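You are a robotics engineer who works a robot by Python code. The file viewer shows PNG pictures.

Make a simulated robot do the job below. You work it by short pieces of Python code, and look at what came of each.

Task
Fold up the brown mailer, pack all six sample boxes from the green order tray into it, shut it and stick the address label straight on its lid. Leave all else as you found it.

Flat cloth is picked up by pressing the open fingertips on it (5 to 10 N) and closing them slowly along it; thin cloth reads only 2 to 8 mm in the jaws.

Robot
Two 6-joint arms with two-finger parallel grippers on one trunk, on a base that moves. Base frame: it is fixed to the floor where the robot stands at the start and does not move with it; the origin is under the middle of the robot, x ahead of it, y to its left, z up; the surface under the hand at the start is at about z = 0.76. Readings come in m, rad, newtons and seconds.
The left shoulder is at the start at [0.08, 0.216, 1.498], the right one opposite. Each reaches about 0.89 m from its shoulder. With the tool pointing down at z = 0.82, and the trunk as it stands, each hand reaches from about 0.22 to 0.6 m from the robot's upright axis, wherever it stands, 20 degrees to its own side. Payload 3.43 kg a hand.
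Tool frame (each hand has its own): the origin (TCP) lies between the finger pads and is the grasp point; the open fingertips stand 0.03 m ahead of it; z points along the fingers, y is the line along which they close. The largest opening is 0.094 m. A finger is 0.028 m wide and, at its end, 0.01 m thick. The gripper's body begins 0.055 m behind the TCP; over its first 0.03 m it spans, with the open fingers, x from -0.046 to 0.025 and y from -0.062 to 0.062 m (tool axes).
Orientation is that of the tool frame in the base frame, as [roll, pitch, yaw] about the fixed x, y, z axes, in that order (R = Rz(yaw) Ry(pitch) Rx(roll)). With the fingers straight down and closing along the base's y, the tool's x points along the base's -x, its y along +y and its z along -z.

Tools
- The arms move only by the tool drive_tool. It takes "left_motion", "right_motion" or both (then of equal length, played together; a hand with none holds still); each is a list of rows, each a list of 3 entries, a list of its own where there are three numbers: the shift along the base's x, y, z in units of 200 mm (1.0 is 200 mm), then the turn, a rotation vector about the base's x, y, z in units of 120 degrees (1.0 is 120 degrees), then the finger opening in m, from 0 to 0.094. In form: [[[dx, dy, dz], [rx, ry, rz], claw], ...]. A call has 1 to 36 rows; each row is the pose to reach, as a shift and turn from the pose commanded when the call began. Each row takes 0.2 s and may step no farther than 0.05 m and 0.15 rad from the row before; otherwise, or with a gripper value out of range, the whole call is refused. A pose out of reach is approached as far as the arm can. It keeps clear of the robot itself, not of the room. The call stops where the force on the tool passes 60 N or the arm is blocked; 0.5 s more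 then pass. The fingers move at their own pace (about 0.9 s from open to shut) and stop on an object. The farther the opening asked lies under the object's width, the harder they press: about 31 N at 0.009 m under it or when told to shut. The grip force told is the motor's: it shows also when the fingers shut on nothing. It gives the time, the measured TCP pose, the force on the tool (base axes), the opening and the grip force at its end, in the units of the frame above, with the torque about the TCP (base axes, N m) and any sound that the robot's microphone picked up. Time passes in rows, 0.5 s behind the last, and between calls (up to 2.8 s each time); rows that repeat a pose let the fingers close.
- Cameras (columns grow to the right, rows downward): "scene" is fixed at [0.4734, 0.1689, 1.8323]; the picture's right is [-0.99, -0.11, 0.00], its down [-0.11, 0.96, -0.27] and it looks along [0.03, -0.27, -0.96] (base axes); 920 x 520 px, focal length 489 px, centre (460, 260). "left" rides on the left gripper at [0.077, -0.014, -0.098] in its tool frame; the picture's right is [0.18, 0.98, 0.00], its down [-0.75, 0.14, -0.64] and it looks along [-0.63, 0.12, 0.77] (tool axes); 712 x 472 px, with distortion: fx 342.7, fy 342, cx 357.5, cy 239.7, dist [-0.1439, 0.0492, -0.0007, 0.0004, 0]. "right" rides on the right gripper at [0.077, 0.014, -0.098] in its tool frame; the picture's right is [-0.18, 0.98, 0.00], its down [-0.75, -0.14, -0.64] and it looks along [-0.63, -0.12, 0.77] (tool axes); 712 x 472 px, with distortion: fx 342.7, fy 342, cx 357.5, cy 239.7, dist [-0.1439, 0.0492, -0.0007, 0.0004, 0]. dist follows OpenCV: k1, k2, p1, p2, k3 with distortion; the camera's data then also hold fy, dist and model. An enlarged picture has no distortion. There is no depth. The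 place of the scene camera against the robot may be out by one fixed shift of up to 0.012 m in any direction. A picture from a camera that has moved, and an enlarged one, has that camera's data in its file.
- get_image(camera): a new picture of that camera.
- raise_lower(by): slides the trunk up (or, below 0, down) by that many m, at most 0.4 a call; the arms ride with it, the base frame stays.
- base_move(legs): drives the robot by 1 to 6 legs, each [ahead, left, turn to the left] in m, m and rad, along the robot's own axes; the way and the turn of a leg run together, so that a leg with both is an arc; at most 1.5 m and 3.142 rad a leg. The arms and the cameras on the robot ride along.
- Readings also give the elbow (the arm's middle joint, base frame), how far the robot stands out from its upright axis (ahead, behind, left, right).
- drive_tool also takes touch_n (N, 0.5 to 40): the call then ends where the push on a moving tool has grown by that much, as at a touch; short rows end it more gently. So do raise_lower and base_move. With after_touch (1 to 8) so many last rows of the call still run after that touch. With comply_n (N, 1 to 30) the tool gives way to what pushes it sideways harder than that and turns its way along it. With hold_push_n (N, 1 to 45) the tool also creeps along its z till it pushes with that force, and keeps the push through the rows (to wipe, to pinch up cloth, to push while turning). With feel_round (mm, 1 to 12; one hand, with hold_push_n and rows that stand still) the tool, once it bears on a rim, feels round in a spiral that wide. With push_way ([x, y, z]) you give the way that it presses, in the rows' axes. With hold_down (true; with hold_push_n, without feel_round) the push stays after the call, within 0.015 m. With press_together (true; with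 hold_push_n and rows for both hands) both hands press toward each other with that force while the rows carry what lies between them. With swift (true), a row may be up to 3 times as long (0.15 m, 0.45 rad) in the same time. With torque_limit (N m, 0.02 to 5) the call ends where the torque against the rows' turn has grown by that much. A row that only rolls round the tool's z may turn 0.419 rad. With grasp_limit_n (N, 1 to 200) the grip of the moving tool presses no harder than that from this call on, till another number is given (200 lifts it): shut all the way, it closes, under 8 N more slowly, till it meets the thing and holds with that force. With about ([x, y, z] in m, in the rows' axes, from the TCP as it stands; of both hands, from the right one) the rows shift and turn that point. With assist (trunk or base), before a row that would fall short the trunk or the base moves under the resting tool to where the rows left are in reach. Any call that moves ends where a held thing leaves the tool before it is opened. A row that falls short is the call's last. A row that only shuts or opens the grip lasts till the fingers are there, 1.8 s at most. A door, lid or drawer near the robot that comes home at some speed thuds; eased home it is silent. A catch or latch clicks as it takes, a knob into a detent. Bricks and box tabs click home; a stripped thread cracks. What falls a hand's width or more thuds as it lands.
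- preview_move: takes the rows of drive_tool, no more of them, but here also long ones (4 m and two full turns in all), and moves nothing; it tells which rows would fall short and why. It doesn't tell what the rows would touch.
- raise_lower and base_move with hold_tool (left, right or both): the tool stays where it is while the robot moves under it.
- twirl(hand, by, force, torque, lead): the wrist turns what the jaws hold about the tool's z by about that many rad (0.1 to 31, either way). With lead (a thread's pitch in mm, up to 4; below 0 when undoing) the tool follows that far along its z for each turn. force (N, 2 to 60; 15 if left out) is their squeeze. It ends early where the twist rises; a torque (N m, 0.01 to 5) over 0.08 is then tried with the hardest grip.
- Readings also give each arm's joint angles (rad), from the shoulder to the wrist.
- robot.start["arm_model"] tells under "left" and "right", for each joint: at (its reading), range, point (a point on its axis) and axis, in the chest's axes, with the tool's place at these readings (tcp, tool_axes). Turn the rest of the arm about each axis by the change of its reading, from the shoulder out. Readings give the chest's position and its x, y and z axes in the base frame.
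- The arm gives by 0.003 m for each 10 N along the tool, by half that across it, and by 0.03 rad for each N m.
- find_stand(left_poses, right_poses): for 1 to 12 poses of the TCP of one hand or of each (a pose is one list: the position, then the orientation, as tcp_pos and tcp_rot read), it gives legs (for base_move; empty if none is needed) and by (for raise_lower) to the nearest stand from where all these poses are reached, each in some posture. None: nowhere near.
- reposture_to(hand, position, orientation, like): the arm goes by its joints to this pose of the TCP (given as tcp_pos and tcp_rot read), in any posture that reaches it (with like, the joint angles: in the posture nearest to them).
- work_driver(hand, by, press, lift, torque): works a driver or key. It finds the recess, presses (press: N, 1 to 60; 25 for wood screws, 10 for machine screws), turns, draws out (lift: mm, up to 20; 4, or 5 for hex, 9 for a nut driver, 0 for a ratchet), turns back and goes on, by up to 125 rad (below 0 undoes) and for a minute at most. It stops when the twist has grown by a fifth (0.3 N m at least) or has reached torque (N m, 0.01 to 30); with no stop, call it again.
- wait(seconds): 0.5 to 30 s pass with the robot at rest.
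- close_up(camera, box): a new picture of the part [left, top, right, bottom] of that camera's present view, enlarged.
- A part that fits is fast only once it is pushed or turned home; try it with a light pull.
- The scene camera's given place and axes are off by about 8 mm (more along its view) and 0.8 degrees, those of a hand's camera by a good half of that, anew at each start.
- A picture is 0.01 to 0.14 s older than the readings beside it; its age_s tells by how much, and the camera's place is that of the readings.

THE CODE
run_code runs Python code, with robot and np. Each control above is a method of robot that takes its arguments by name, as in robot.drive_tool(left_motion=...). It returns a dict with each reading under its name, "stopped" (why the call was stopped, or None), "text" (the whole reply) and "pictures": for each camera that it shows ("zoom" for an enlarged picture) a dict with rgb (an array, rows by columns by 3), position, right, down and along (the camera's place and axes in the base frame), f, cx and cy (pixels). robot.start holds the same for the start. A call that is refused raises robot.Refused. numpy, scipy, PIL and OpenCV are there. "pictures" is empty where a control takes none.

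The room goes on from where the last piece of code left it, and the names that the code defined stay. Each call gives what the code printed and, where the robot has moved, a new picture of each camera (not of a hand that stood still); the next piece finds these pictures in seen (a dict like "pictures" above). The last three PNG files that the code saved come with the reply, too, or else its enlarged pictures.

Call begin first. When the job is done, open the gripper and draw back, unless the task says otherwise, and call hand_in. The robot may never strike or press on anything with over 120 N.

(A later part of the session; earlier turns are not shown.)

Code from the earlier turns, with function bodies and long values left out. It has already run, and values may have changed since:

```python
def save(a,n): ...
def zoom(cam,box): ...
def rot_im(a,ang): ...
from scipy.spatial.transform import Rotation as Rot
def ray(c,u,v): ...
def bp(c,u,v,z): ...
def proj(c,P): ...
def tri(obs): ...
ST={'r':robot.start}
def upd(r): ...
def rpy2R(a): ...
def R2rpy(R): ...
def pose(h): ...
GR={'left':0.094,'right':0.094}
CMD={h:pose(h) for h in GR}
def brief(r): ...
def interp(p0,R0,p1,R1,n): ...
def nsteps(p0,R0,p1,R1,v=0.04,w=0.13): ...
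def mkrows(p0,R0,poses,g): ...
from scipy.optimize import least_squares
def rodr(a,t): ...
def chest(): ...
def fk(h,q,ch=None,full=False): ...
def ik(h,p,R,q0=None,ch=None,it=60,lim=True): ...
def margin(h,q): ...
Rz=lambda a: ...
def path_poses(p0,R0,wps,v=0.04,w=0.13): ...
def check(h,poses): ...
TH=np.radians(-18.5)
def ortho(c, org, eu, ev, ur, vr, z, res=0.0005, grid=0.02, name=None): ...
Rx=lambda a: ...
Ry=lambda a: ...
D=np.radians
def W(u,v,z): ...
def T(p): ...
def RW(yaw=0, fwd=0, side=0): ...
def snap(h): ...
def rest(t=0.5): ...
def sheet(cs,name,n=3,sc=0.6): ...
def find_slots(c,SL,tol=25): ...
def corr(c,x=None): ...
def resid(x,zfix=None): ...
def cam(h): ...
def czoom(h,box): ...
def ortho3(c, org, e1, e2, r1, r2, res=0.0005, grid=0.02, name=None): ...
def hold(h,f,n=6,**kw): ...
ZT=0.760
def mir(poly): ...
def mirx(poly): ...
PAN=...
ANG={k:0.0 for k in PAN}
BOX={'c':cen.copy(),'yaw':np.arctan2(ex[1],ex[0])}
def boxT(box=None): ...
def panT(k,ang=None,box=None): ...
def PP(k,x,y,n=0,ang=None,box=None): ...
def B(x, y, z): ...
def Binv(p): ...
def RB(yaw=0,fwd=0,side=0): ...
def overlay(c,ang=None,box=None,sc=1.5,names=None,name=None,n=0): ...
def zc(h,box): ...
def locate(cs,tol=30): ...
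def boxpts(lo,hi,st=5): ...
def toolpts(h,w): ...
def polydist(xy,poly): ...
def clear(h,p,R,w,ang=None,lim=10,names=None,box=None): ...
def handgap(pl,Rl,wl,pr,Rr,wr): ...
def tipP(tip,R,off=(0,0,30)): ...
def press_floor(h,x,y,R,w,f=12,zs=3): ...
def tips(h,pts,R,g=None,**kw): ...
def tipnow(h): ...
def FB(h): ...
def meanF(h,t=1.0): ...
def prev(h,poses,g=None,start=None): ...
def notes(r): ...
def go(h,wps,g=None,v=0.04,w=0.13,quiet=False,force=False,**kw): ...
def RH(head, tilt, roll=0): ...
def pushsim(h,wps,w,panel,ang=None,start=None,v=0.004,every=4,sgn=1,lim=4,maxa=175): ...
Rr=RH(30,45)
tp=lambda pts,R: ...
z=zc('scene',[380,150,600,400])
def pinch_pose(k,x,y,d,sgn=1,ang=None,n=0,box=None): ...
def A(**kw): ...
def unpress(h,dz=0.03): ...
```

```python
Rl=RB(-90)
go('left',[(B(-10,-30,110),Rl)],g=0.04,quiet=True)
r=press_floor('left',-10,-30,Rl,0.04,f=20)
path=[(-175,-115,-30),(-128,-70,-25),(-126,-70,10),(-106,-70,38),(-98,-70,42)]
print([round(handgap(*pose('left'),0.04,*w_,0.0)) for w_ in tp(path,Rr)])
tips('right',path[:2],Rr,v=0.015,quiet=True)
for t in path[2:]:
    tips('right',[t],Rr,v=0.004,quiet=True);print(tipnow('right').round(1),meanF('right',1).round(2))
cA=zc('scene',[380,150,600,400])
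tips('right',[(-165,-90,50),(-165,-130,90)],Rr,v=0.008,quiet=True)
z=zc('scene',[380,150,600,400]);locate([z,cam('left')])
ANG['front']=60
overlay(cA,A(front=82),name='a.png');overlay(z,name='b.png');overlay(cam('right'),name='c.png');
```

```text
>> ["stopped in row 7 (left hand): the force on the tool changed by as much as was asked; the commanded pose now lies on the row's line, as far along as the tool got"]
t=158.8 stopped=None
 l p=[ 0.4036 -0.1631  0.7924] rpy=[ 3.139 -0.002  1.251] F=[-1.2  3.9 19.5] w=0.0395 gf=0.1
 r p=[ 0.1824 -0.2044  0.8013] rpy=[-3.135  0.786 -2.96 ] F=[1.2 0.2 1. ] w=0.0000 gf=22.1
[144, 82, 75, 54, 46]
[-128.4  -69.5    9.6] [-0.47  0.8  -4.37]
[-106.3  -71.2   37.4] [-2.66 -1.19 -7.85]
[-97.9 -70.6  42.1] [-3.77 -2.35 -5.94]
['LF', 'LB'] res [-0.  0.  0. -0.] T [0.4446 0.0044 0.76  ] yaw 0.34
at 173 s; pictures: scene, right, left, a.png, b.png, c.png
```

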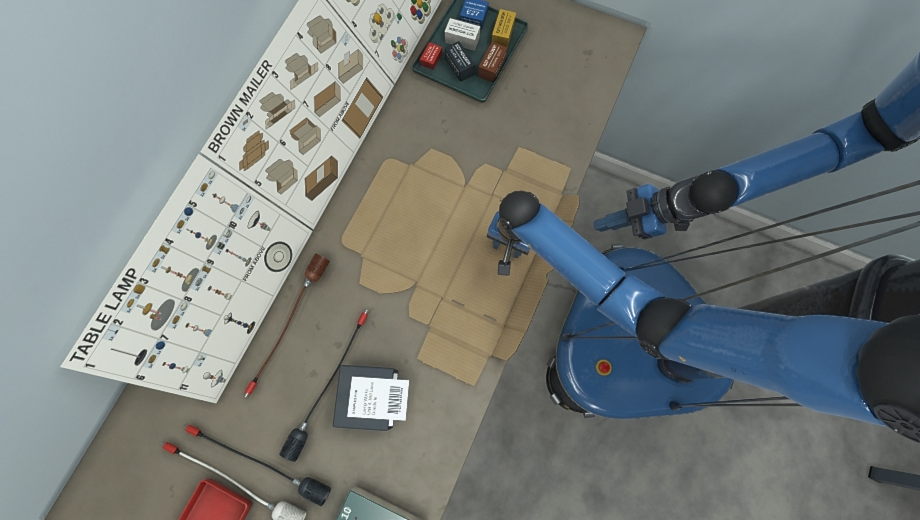

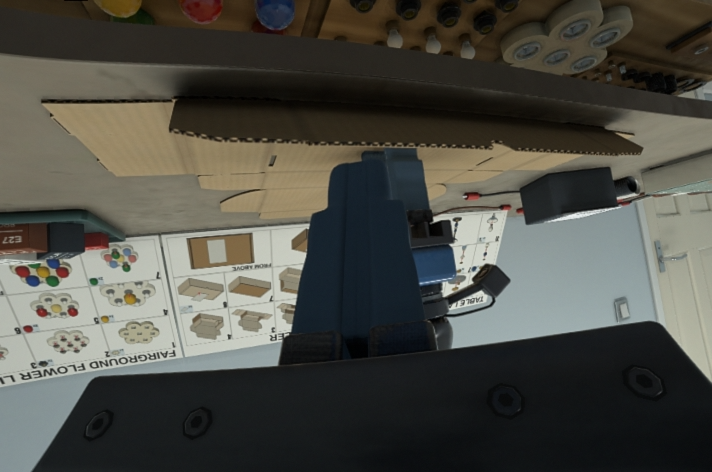

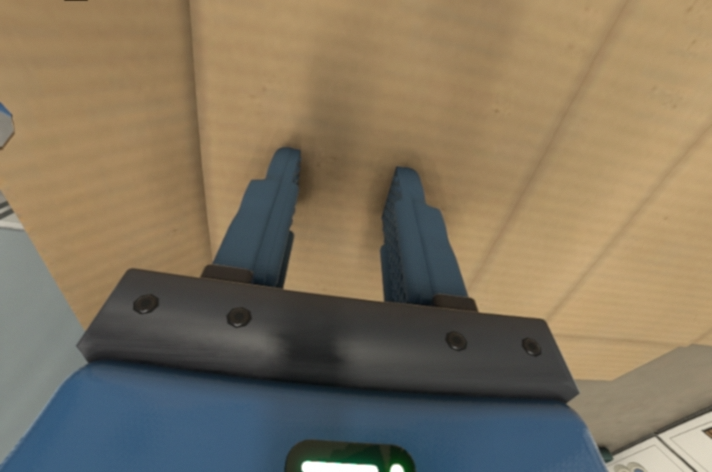

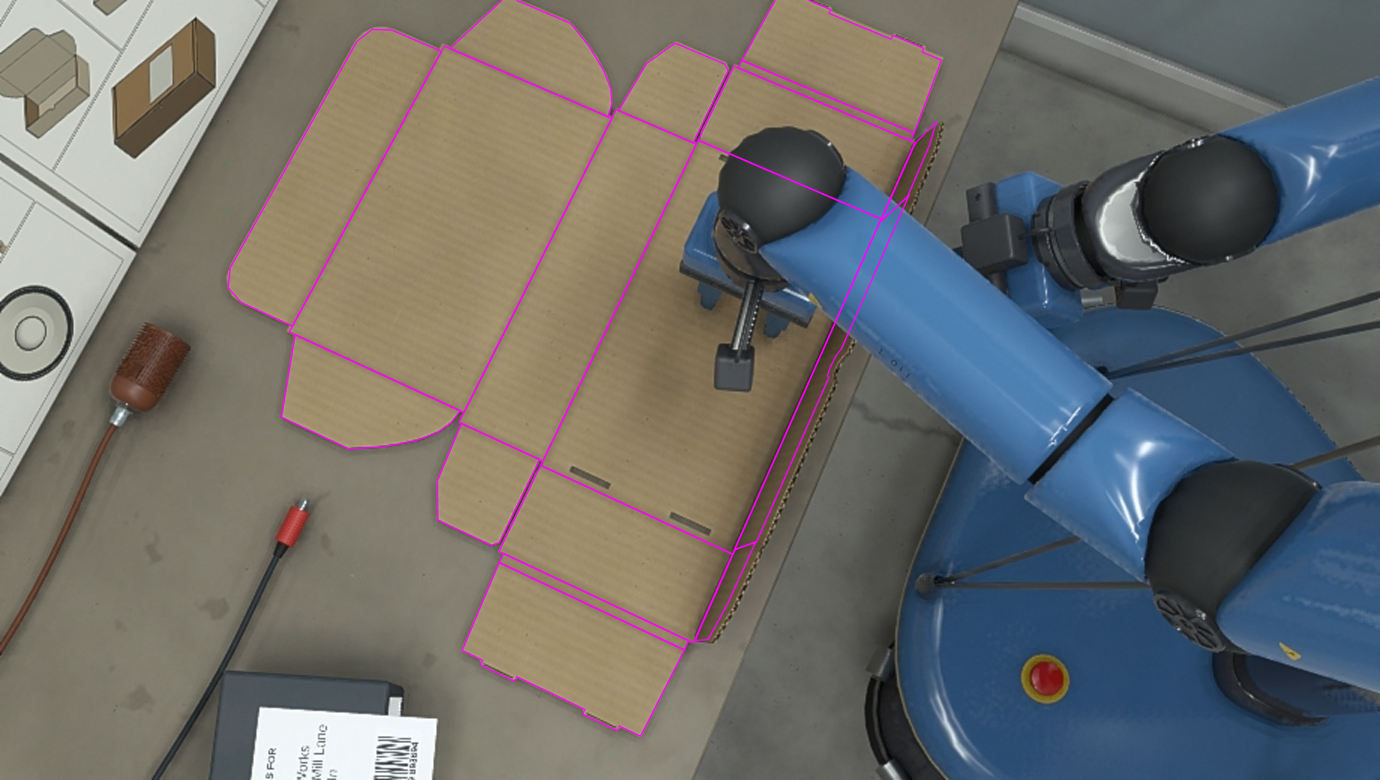

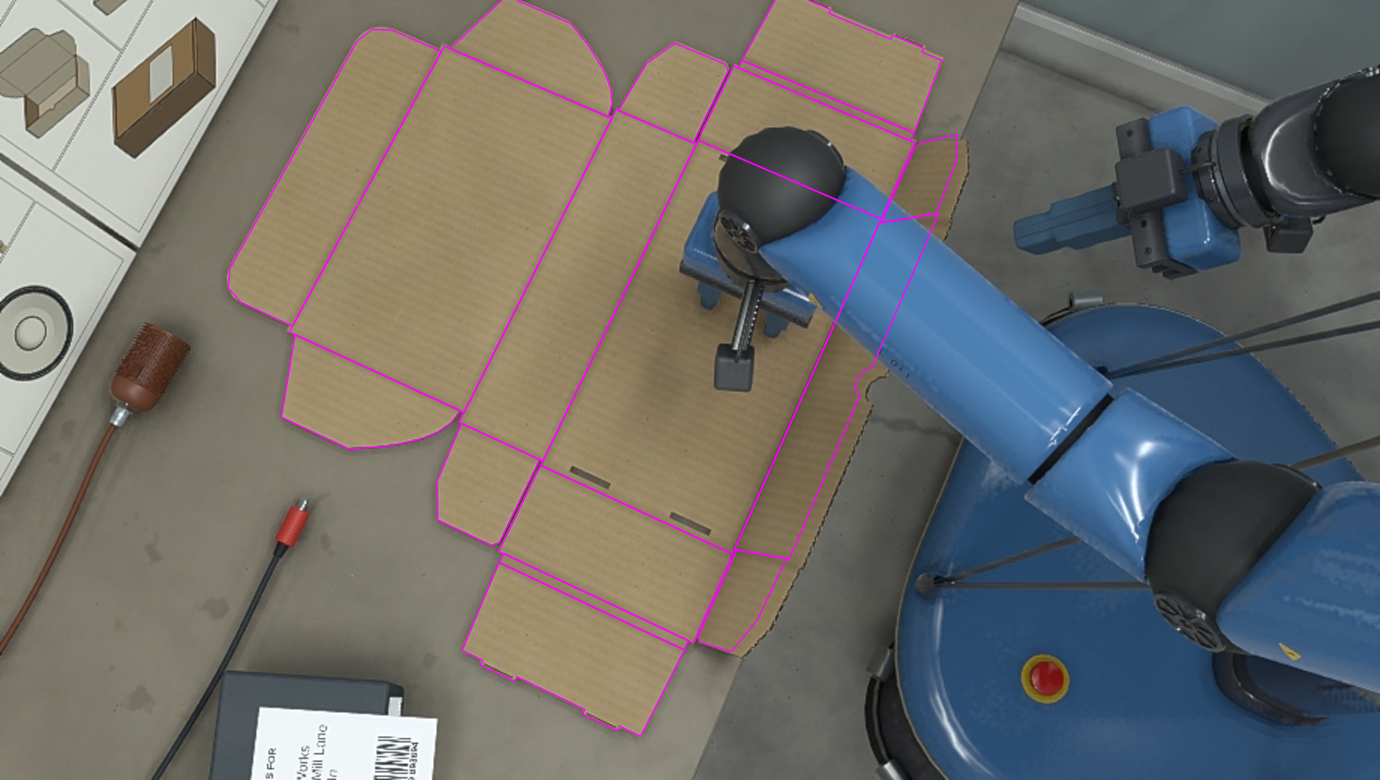

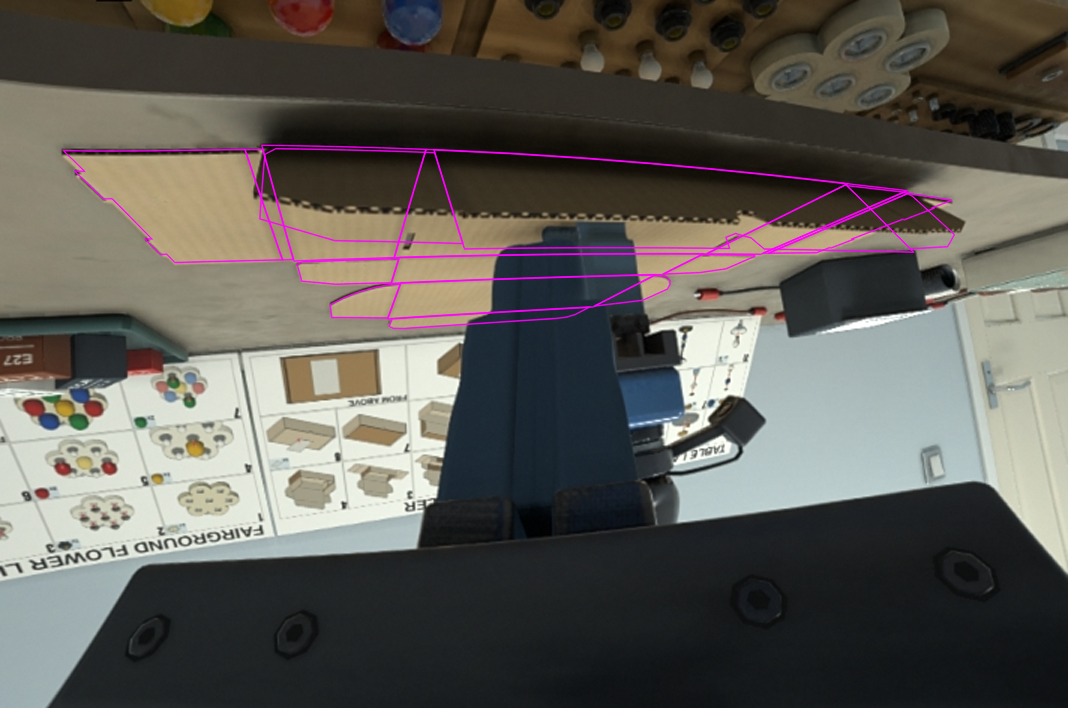

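```python
def fit(obs,free,boxfree=False,sc=1.5,apply=True):
    # obs: (cam, panel, x, y, u, v) with u,v in the enlarged overlay
    def mk(x):
        a=dict(ANG);a.update(dict(zip(free,x)));b=dict(BOX)
        if boxfree: b={'c':BOX['c']+np.r_[x[-3:-1]/1000,0],'yaw':BOX['yaw']+D(x[-1])}
        return a,b
    def f(x):
        a,b=mk(x);return np.concatenate([proj(o[0],PP(o[1],o[2],o[3],0,a,b))[0]-np.array(o[4:6])/(o[6] if len(o)>6 else sc) for o in obs])
    s=least_squares(f,[ANG[k] for k in free]+([0,0,0] if boxfree else []),diff_step=None,x_scale=1.0)
    a,b=mk(s.x);print({k:round(a[k],1) for k in free},'res',s.fun.round(1),s.x[len(free):].round(1))
    if apply: ANG.update(a);BOX.update(b)
cr=cam('right')
fit([(cr,'front',-143,-11,738,219),(cr,'front',-124,-205,255,192),(z,'front',-143,11,872,403)],['front'])
unpress('left',0.09)
go('left',[(B(0,230,150),RB(-90,0,-10))],g=0.094,quiet=True)
b2={'c':W(0.44,-0.10,ZT),'yaw':TH+D(0.5)}
for sgn in (1,-1):
  for d in (0,15):
    wps=[pinch_pose('front',-175,-45-70*np.tan(D(d)),d,sgn),pinch_pose('front',-105,-45,d,sgn)]
    wps+=[pinch_pose('front',-105,-45,d,sgn,A(front=a),box=b2) for a in (48,60,80,100,115,130)]
    print(sgn,d,prev('right',wps,0.02)[:200]);print([clear('right',*wps[1],0.02,lim=6)],[clear('right',*wps[-1],0.012,A(front=130),lim=6,box=b2)])
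```

```text
{'front': np.float64(48.0)} res [3.7 2.1 0.4 0.3 1.1 1.2] []
1 0 right hand would fall short: row 1, 2 (row 1: the arm would meet the robot's body; short by 0.047 m and 0.942 rad; no clear posture reaches the last pose from here; it does with the base 0.3 m ahead a
[{}] [{'f+/front': 4.5, 'f-/front': 4.5}]
1 15 every row is in reach
[{}] [{'f+/front': 4.5, 'f-/front': 4.5}]
-1 0 right hand would fall short: row 1, 2 (row 1: the arm would meet the robot's body; short by 0.021 m and 0.262 rad; the last pose is in reach with the trunk moved by -0.05 m; with assist the robot look
[{}] [{'f+/front': 4.5, 'f-/front': 4.5}]
-1 15 every row is in reach
[{}] [{'f+/front': 4.5, 'f-/front': 4.5}]
at 177 s; pictures: scene, left
```

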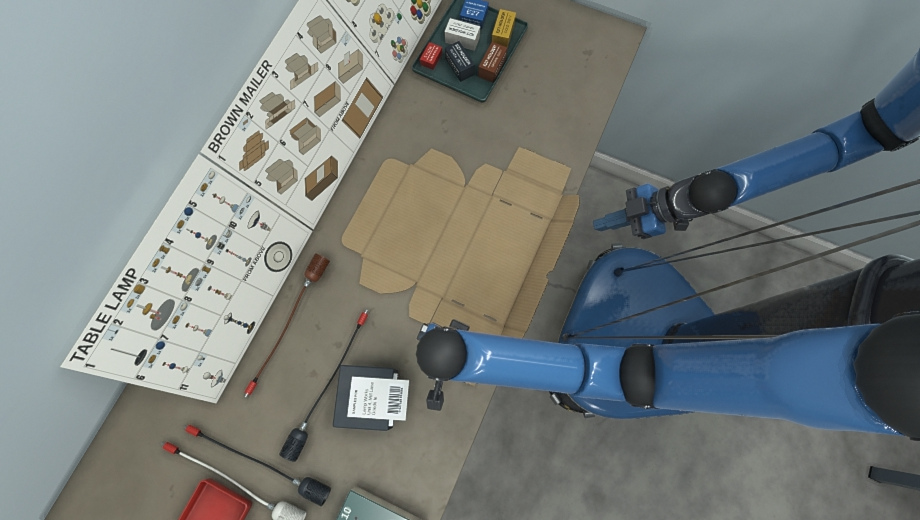

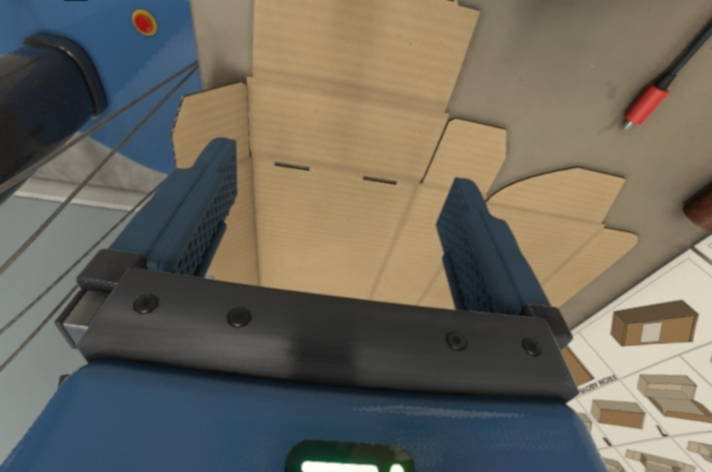

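```python
def grip(h,w,n=1,**kw):
    GR[h]=w
    r=upd(robot.drive_tool(**{h+'_motion':[[[0,0,0],[0,0,0],w]]*n},**kw));notes(r);return r
def settle(h,p,R,tol=0.0007,n=2):
    for i in range(n):
        p0,R0=pose(h)
        if np.linalg.norm(p-p0)<tol and Rot.from_matrix(R@R0.T).magnitude()<0.008: break
        go(h,[(p,R)],quiet=True)
def TB(h):
    return Rz(BOX['yaw']).T@np.array(ST['r'][h+'_ft_torque'])
sg,d=-1,15
go('right',[pinch_pose('front',-175,-64,d,sg)],g=0.02,quiet=True)
P=pinch_pose('front',-105,-45,d,sg)
go('right',[P],v=0.015,quiet=True);settle('right',*P)
r=grip('right',0.0);brief(r)
BOX0=dict(BOX)
go('right',[pinch_pose('front',-105,-45,d,sg,box=b2)],v=0.012)
BOX.update(b2)
z=zc('scene',[380,110,620,380]);locate([z,cam('left'),cam('right')]);overlay(z,name='a.png');overlay(cam('right'),name='b.png');
```

```text
t=183.6 stopped=None
 l p=[0.4928 0.0807 0.912 ] rpy=[-3.141  0.176  1.256] F=[ 0.5  0.8 -0.4] w=0.0940 gf=0.1
 r p=[ 0.2971 -0.1492  0.8073] rpy=[-2.392  0.193 -1.709] F=[-0.3  0.5 -0.6] w=0.0067 gf=31.5
t=185.8 stopped=None
 l p=[0.4926 0.0808 0.9121] rpy=[-3.141  0.176  1.256] F=[ 0.4  0.3 -0.9] w=0.0940 gf=0.1
 r p=[ 0.2612 -0.2509  0.8055] rpy=[-2.388  0.19  -1.706] F=[-0.1  1.5  2.5] w=0.0067 gf=30.7
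['LF', 'LB', 'RF', 'RB', 'LF', 'LB'] res [-0.5 -0.6 -0.7 -0.6  0.2  0.5  0.   0.5  0.7 -0.   0.2  0.3] T [ 0.4417 -0.1023  0.76  ] yaw 0.65
at 186 s; pictures: scene, right, a.png, b.png
```

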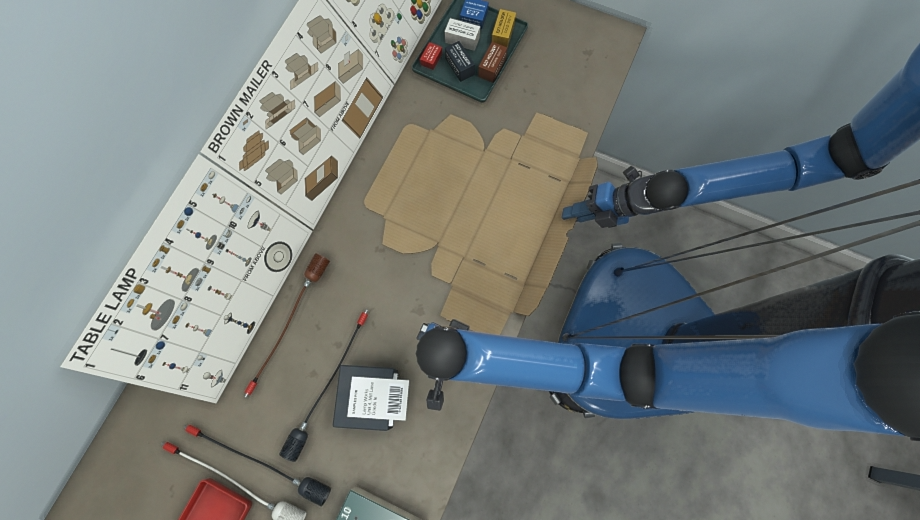

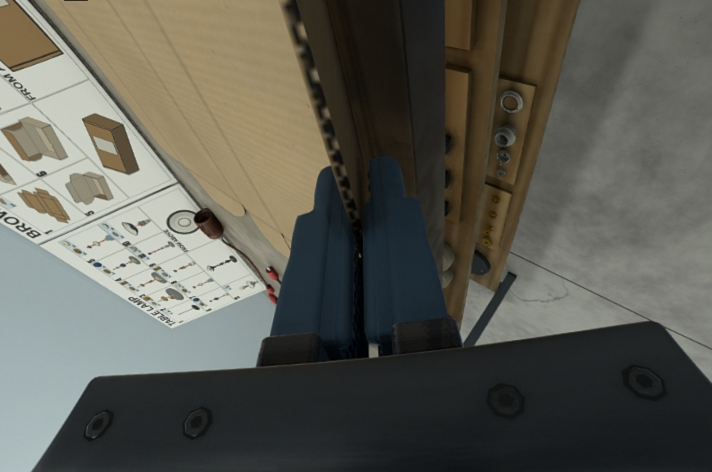

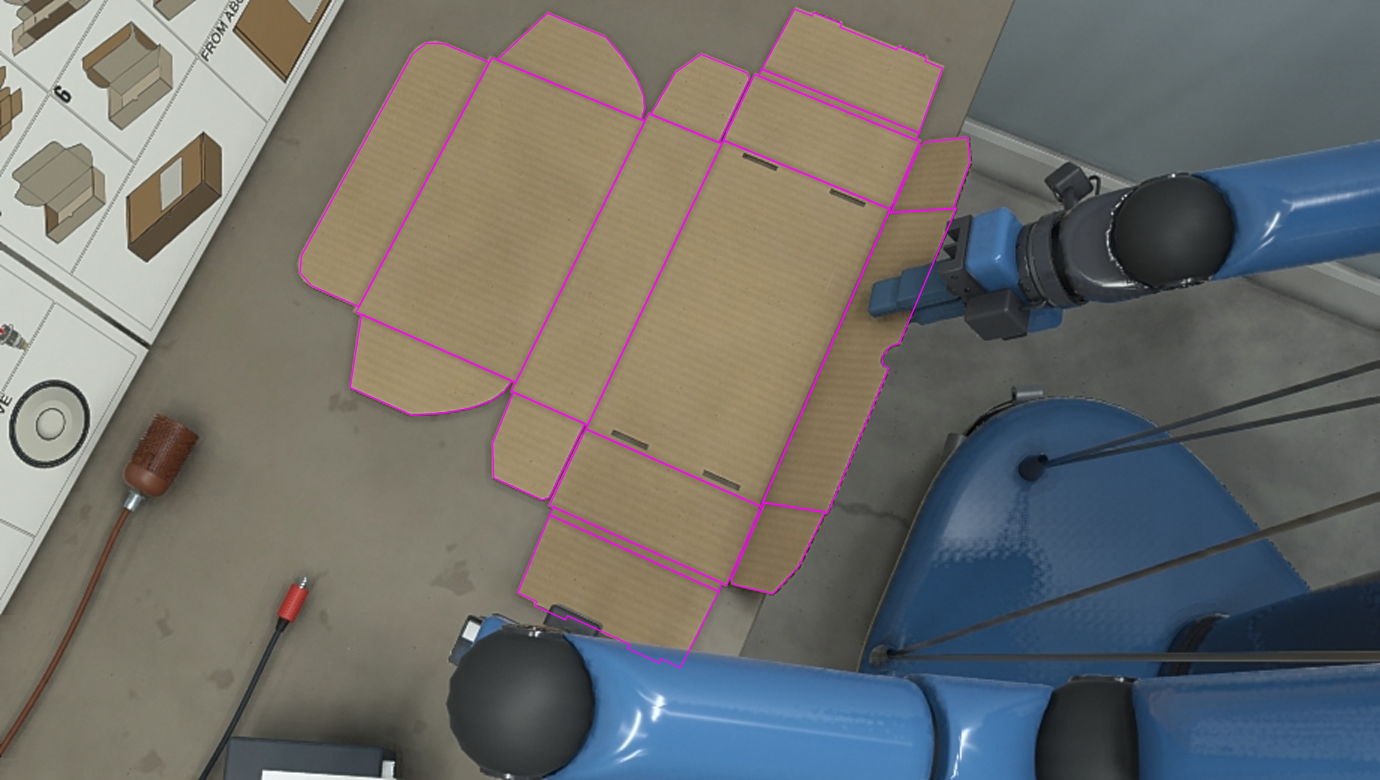

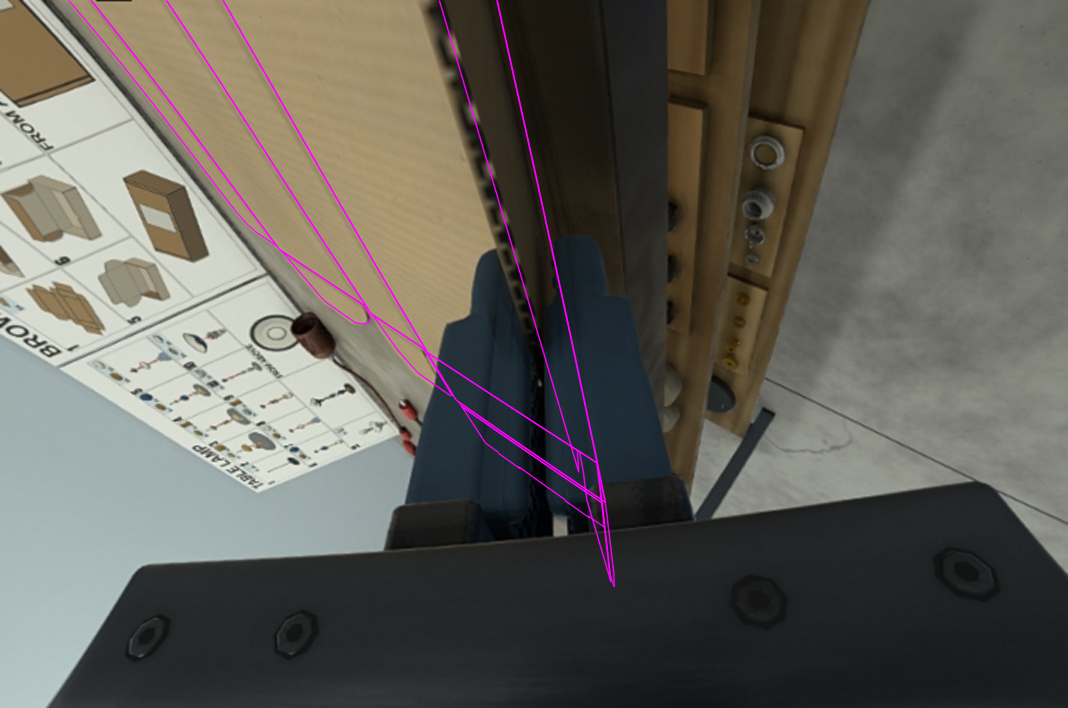

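```python
def hingeM(h,k):
    # wrench about the hinge of panel k
    par,hp,od,_=PAN[k];M=panT(par);hp3=(M@np.array([hp[0]/1000,hp[1]/1000,0,1]))[:3];ax=M[:3,:3]@np.cross([od[0],od[1],0],[0,0,1.])
    r=ST['r'];F=np.array(r.get(h+'_mean force',r[h+'_force']));Tq=np.array(r[h+'_ft_torque'])
    return float(ax@(Tq+np.cross(pose(h)[0]-hp3,F)))
def arc(h,k,a0,a1,x,y,d,sg,step=4,lift=0,**kw):
    n=max(1,int(np.ceil(abs(a1-a0)/step)))
    wps=[pinch_pose(k,x,y,d,sg,A(**{k:a})) for a in np.linspace(a0,a1,n+1)[1:]]
    wps=[(p+[0,0,lift],R) for p,R in wps]
    r=go(h,wps,quiet=True,**kw);ANG[k]=a1;rest(0.6)
    print(k,a1,'F',FB(h).round(1),'T',TB(h).round(2),'M',round(hingeM(h,k),2),'w',ST['r'][h+'_gripper_width']);return r
for a in (65,85,105,120):
    arc('right','front',ANG['front'],a,-105,-45,d,sg,lift=0.0005)
z=zc('scene',[380,110,620,380]);overlay(z,name='a.png');overlay(cam('left'),name='b.png');
```

```text
front 65 F [-0.2  0.3  2.4] T [-0.2  -0.19 -0.04] M -0.14 w 0.0068
front 85 F [-0.4  0.5  5.4] T [-0.16 -0.25  0.01] M -0.26 w 0.0068
front 105 F [ 3.9 -2.2 13.1] T [ 0.1  -0.35 -0.03] M -0.34 w 0.0072
front 120 F [ 7.1  0.5 20. ] T [-0.15 -0.04  0.  ] M -0.31 w 0.0067
at 193 s; pictures: scene, right, a.png, b.png
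```

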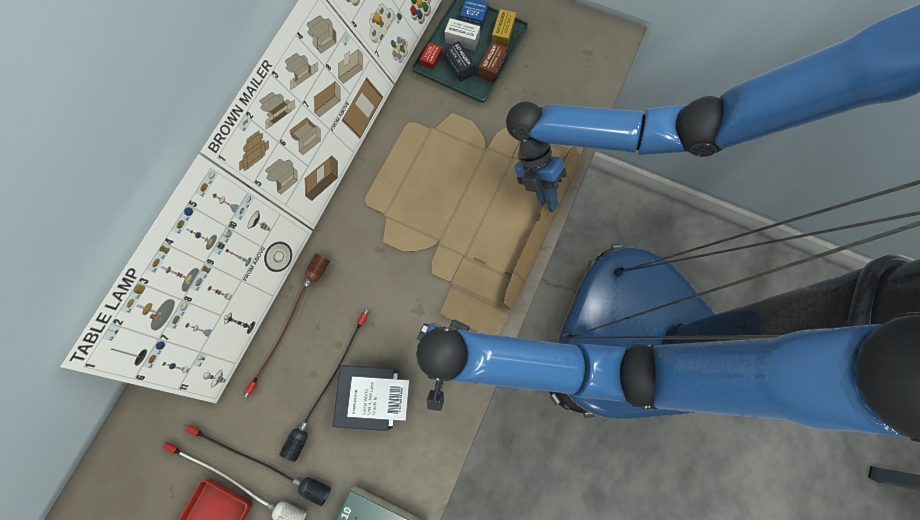

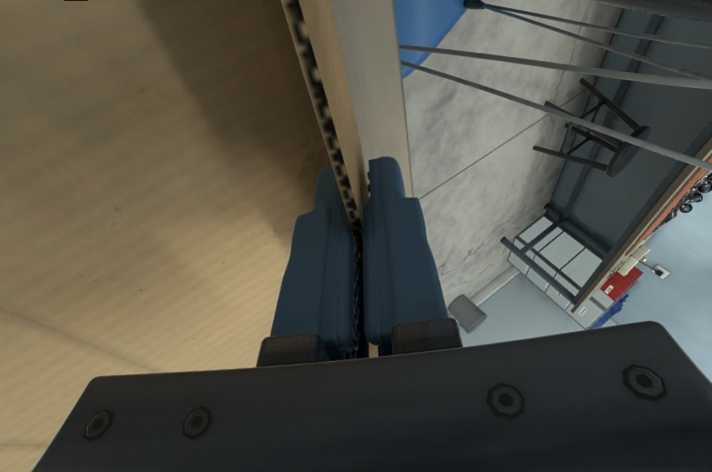

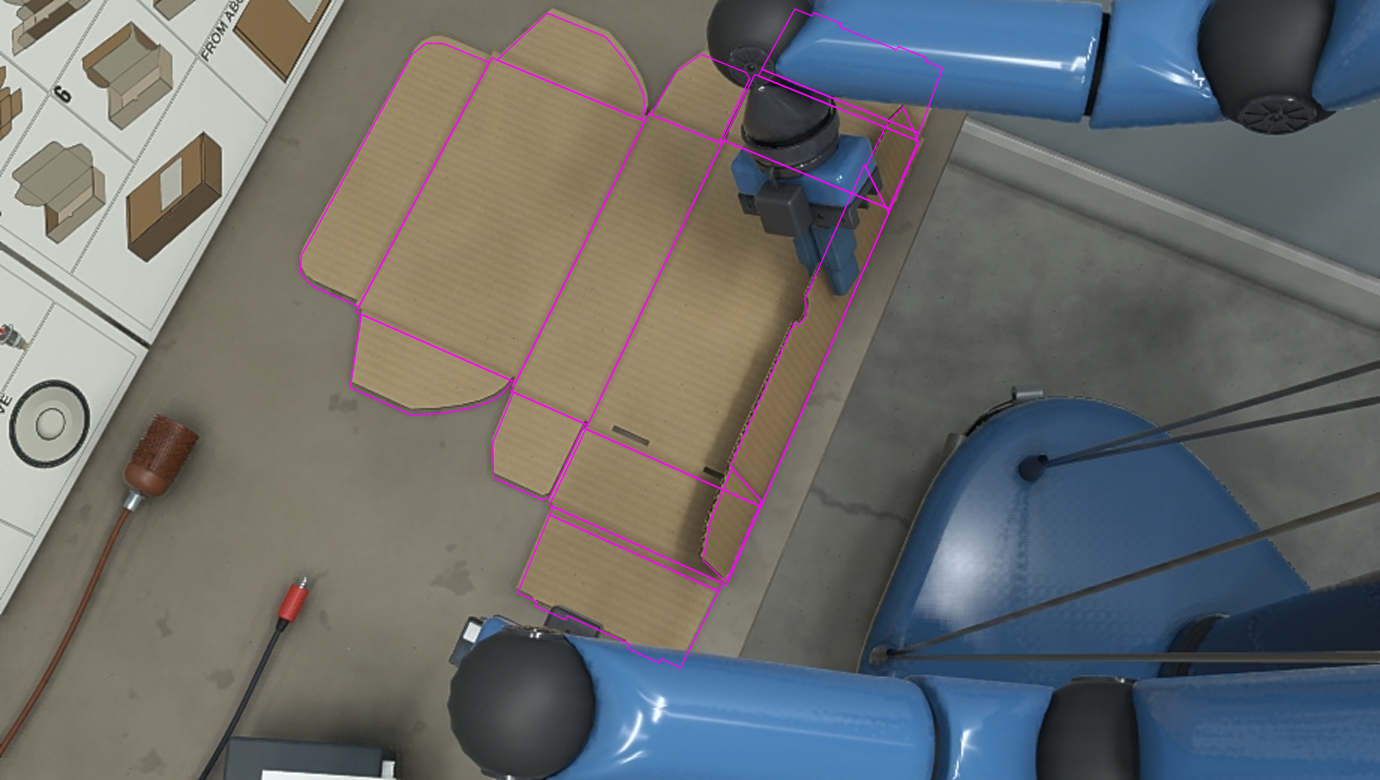

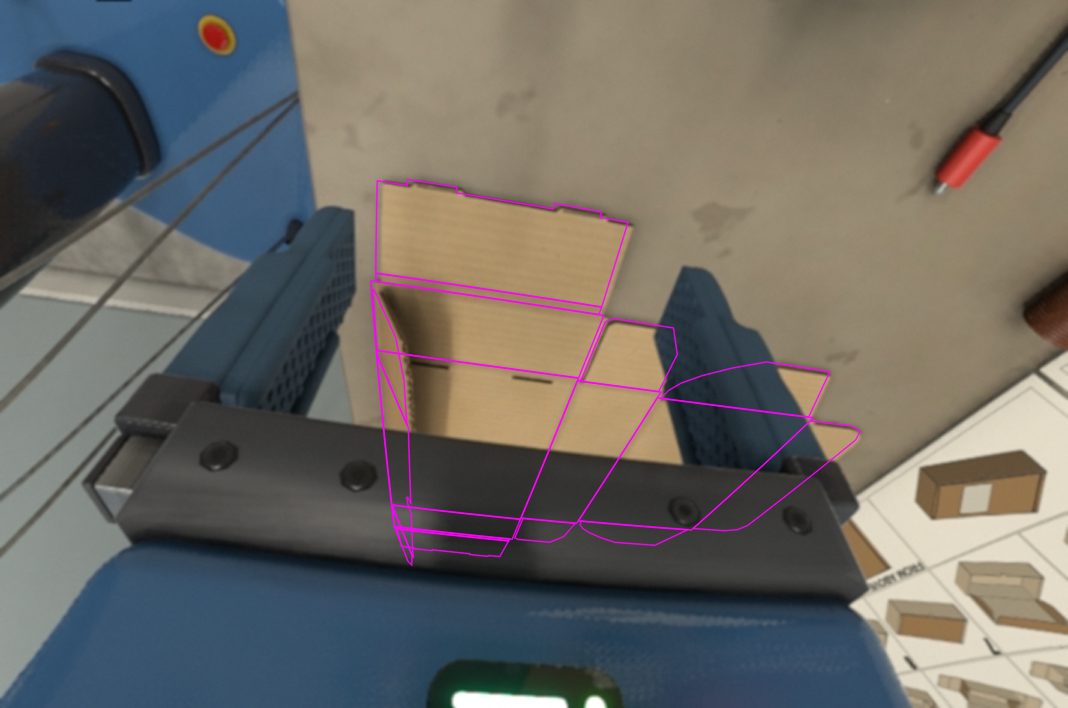

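```python
HN=1.5
def panT(k,ang=None,box=None):
    ang=ang or ANG;par,hp,od,_=PAN[k]
    if par is None: return boxT(box)
    ax=np.cross([od[0],od[1],0],[0,0,1.]);R=rodr(ax,D(ang[k]));h=np.array([hp[0],hp[1],HN])/1000
    M=np.eye(4);M[:3,:3]=R;M[:3,3]=h-R@h
    return panT(par,ang,box)@M
print(Binv(pose('right')[0]),Binv(pinch_pose('front',-105,-45,d,sg)[0]))
for a in (122,105,95,85,78):
    arc('right','front',ANG['front'],a,-105,-45,d,sg,lift=0.0)
```

```text
[-42.1946 -52.5705  55.4   ] [-46.8102 -52.7646  54.8263]
front 122 F [ 5.7 -0.6 19.7] T [-0.3   0.09  0.03] M -0.18 w 0.0067
front 105 F [ 1.8 -4.6 16.8] T [-0.2   0.08  0.03] M -0.0 w 0.0067
front 95 F [-1.1 -4.3 20. ] T [-0.11  0.12 -0.11] M 0.0 w 0.0068
front 85 F [-3.6 -6.7 22. ] T [-0.13  0.12 -0.09] M 0.08 w 0.0068
front 78 F [-7.1 -3.5 26.1] T [-0.1   0.2  -0.21] M 0.14 w 0.0069
at 201 s; pictures: scene, right
```

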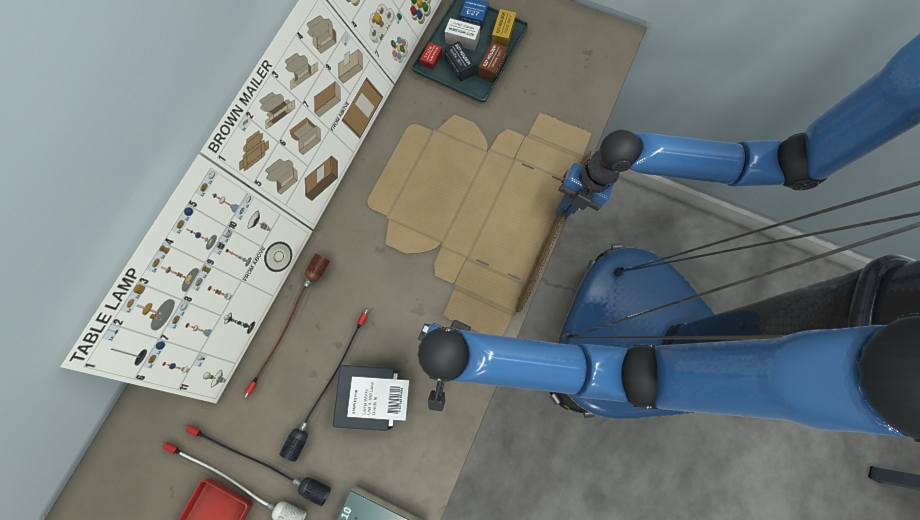

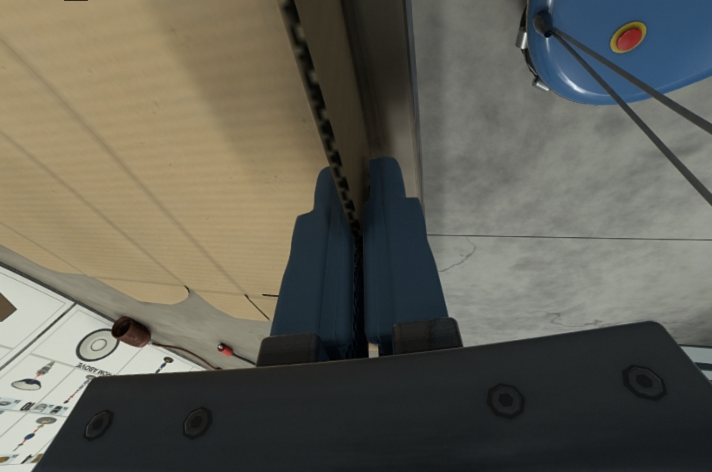

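```python
def go(h,wps,g=None,v=0.04,w=0.13,quiet=False,force=False,cmd=False,**kw):
    p0,R0=CMD[h] if cmd else pose(h)
    poses=path_poses(p0,R0,wps,v,w)
    pv=poses if len(poses)<=36 else [poses[i] for i in np.unique(np.round(np.linspace(0,len(poses)-1,36)).astype(int))]
    t=robot.preview_move(**{h+'_motion':mkrows(p0,R0,pv,GR[h] if g is None else g)})['text']
    if 'fall short' in t and not force: raise RuntimeError(t)
    if g is not None: GR[h]=g
    while poses:
        part,poses=poses[:36],poses[36:]
        r=upd(robot.drive_tool(**{h+'_motion':mkrows(p0,R0,part,GR[h])},**kw))
        notes(r)
        CMD[h]=part[-1]
        if r['stopped'] or 'hold_push_n' in kw or 'comply_n' in kw or 'out of reach' in r['text']: CMD[h]=pose(h)
        if 'out of reach' in r['text'] and not force: brief(r);raise RuntimeError('fell short')
        if r['stopped']: break
        p0,R0=part[-1]
    if not quiet: brief(r)
    return r
def shift(h,dp,**kw):
    p,R=pose(h);kw.setdefault('quiet',True);return go(h,[(p+np.array(dp),R)],**kw)
def relax(h,tol=1.5,n=6):
    for i in range(n):
        r=rest(0.6);F=np.array(r[h+'_mean force'])
        if np.linalg.norm(F)<tol: break
        shift(h,F*0.00017,v=0.003)
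    CMD[h]=pose(h);print('relaxed',F.round(1))
relax('right',tol=2.5,n=8)
p,R=pose('right');print(Binv(p),TB('right'))
z=zc('scene',[380,110,620,380]);locate([z,cam('left')])
print(Binv(pinch_pose('front',-105,-45,d,sg)[0]),Binv(p))
def arc(h,k,a0,a1,x,y,d,sg,step=4,lift=0,**kw):
    n=max(1,int(np.ceil(abs(a1-a0)/step)))
    wps=[pinch_pose(k,x,y,d,sg,A(**{k:a})) for a in np.linspace(a0,a1,n+1)[1:]]
    wps=[(p+[0,0,lift],R) for p,R in wps]
    r=go(h,wps,quiet=True,cmd=True,**kw);ANG[k]=a1;rest(0.6)
    print(k,a1,'F',FB(h).round(1),'T',TB(h).round(2),'M',round(hingeM(h,k),2),'w',ST['r'][h+'_gripper_width']);return r
def turn(h,k,a1,step=4,**kw):
    # turn the hand as it stands (commanded pose) about the hinge of panel k, from ANG[k] to a1
    a0=ANG[k];n=max(1,int(np.ceil(abs(a1-a0)/step)));p,R=CMD[h];M0i=np.linalg.inv(panT(k));wps=[]
    for a in np.linspace(a0,a1,n+1)[1:]:
        M=panT(k,A(**{k:a}))@M0i;wps.append((M[:3,:3]@p+M[:3,3],M[:3,:3]@R))
    r=go(h,wps,quiet=True,cmd=True,**kw);ANG[k]=a1;rest(0.6)
    print(k,a1,'F',FB(h).round(1),'T',TB(h).round(2),'M',round(hingeM(h,k),2),'w',ST['r'][h+'_gripper_width']);return r
turn('right','front',88)
grip('right',0.016);rest(1)
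z=zc('scene',[380,110,620,380]);locate([z,cam('left')]);overlay(z,name='a.png');overlay(cam('left'),name='b.png');overlay(cam('right'),name='c.png');
```

```text
relaxed [-0.2 -0.   0.8]
[-91.659  -52.9533  62.4   ] [ 0.0353  0.0534 -0.03  ]
['LF', 'LB', 'RB', 'LF', 'LB'] res [-0.4  0.3 -0.3  0.2  0.2  1.3  0.3 -1.   0.3 -0.8] T [ 0.435  -0.1037  0.76  ] yaw 0.89
[-88.7294 -52.7646  60.3771] [-85.2234 -51.2966  62.4   ]
front 88 F [ 0.4 -0.3  0.9] T [-0.04 -0.08  0.03] M -0.05 w 0.007
['LF', 'LB', 'RB', 'LF', 'LB'] res [-0.7  0.3 -0.3  0.1  0.2  1.3  0.2 -0.8  0.6 -0.8] T [ 0.4367 -0.1032  0.76  ] yaw 0.91
at 212 s; pictures: scene, right, a.png, b.png, c.png
```

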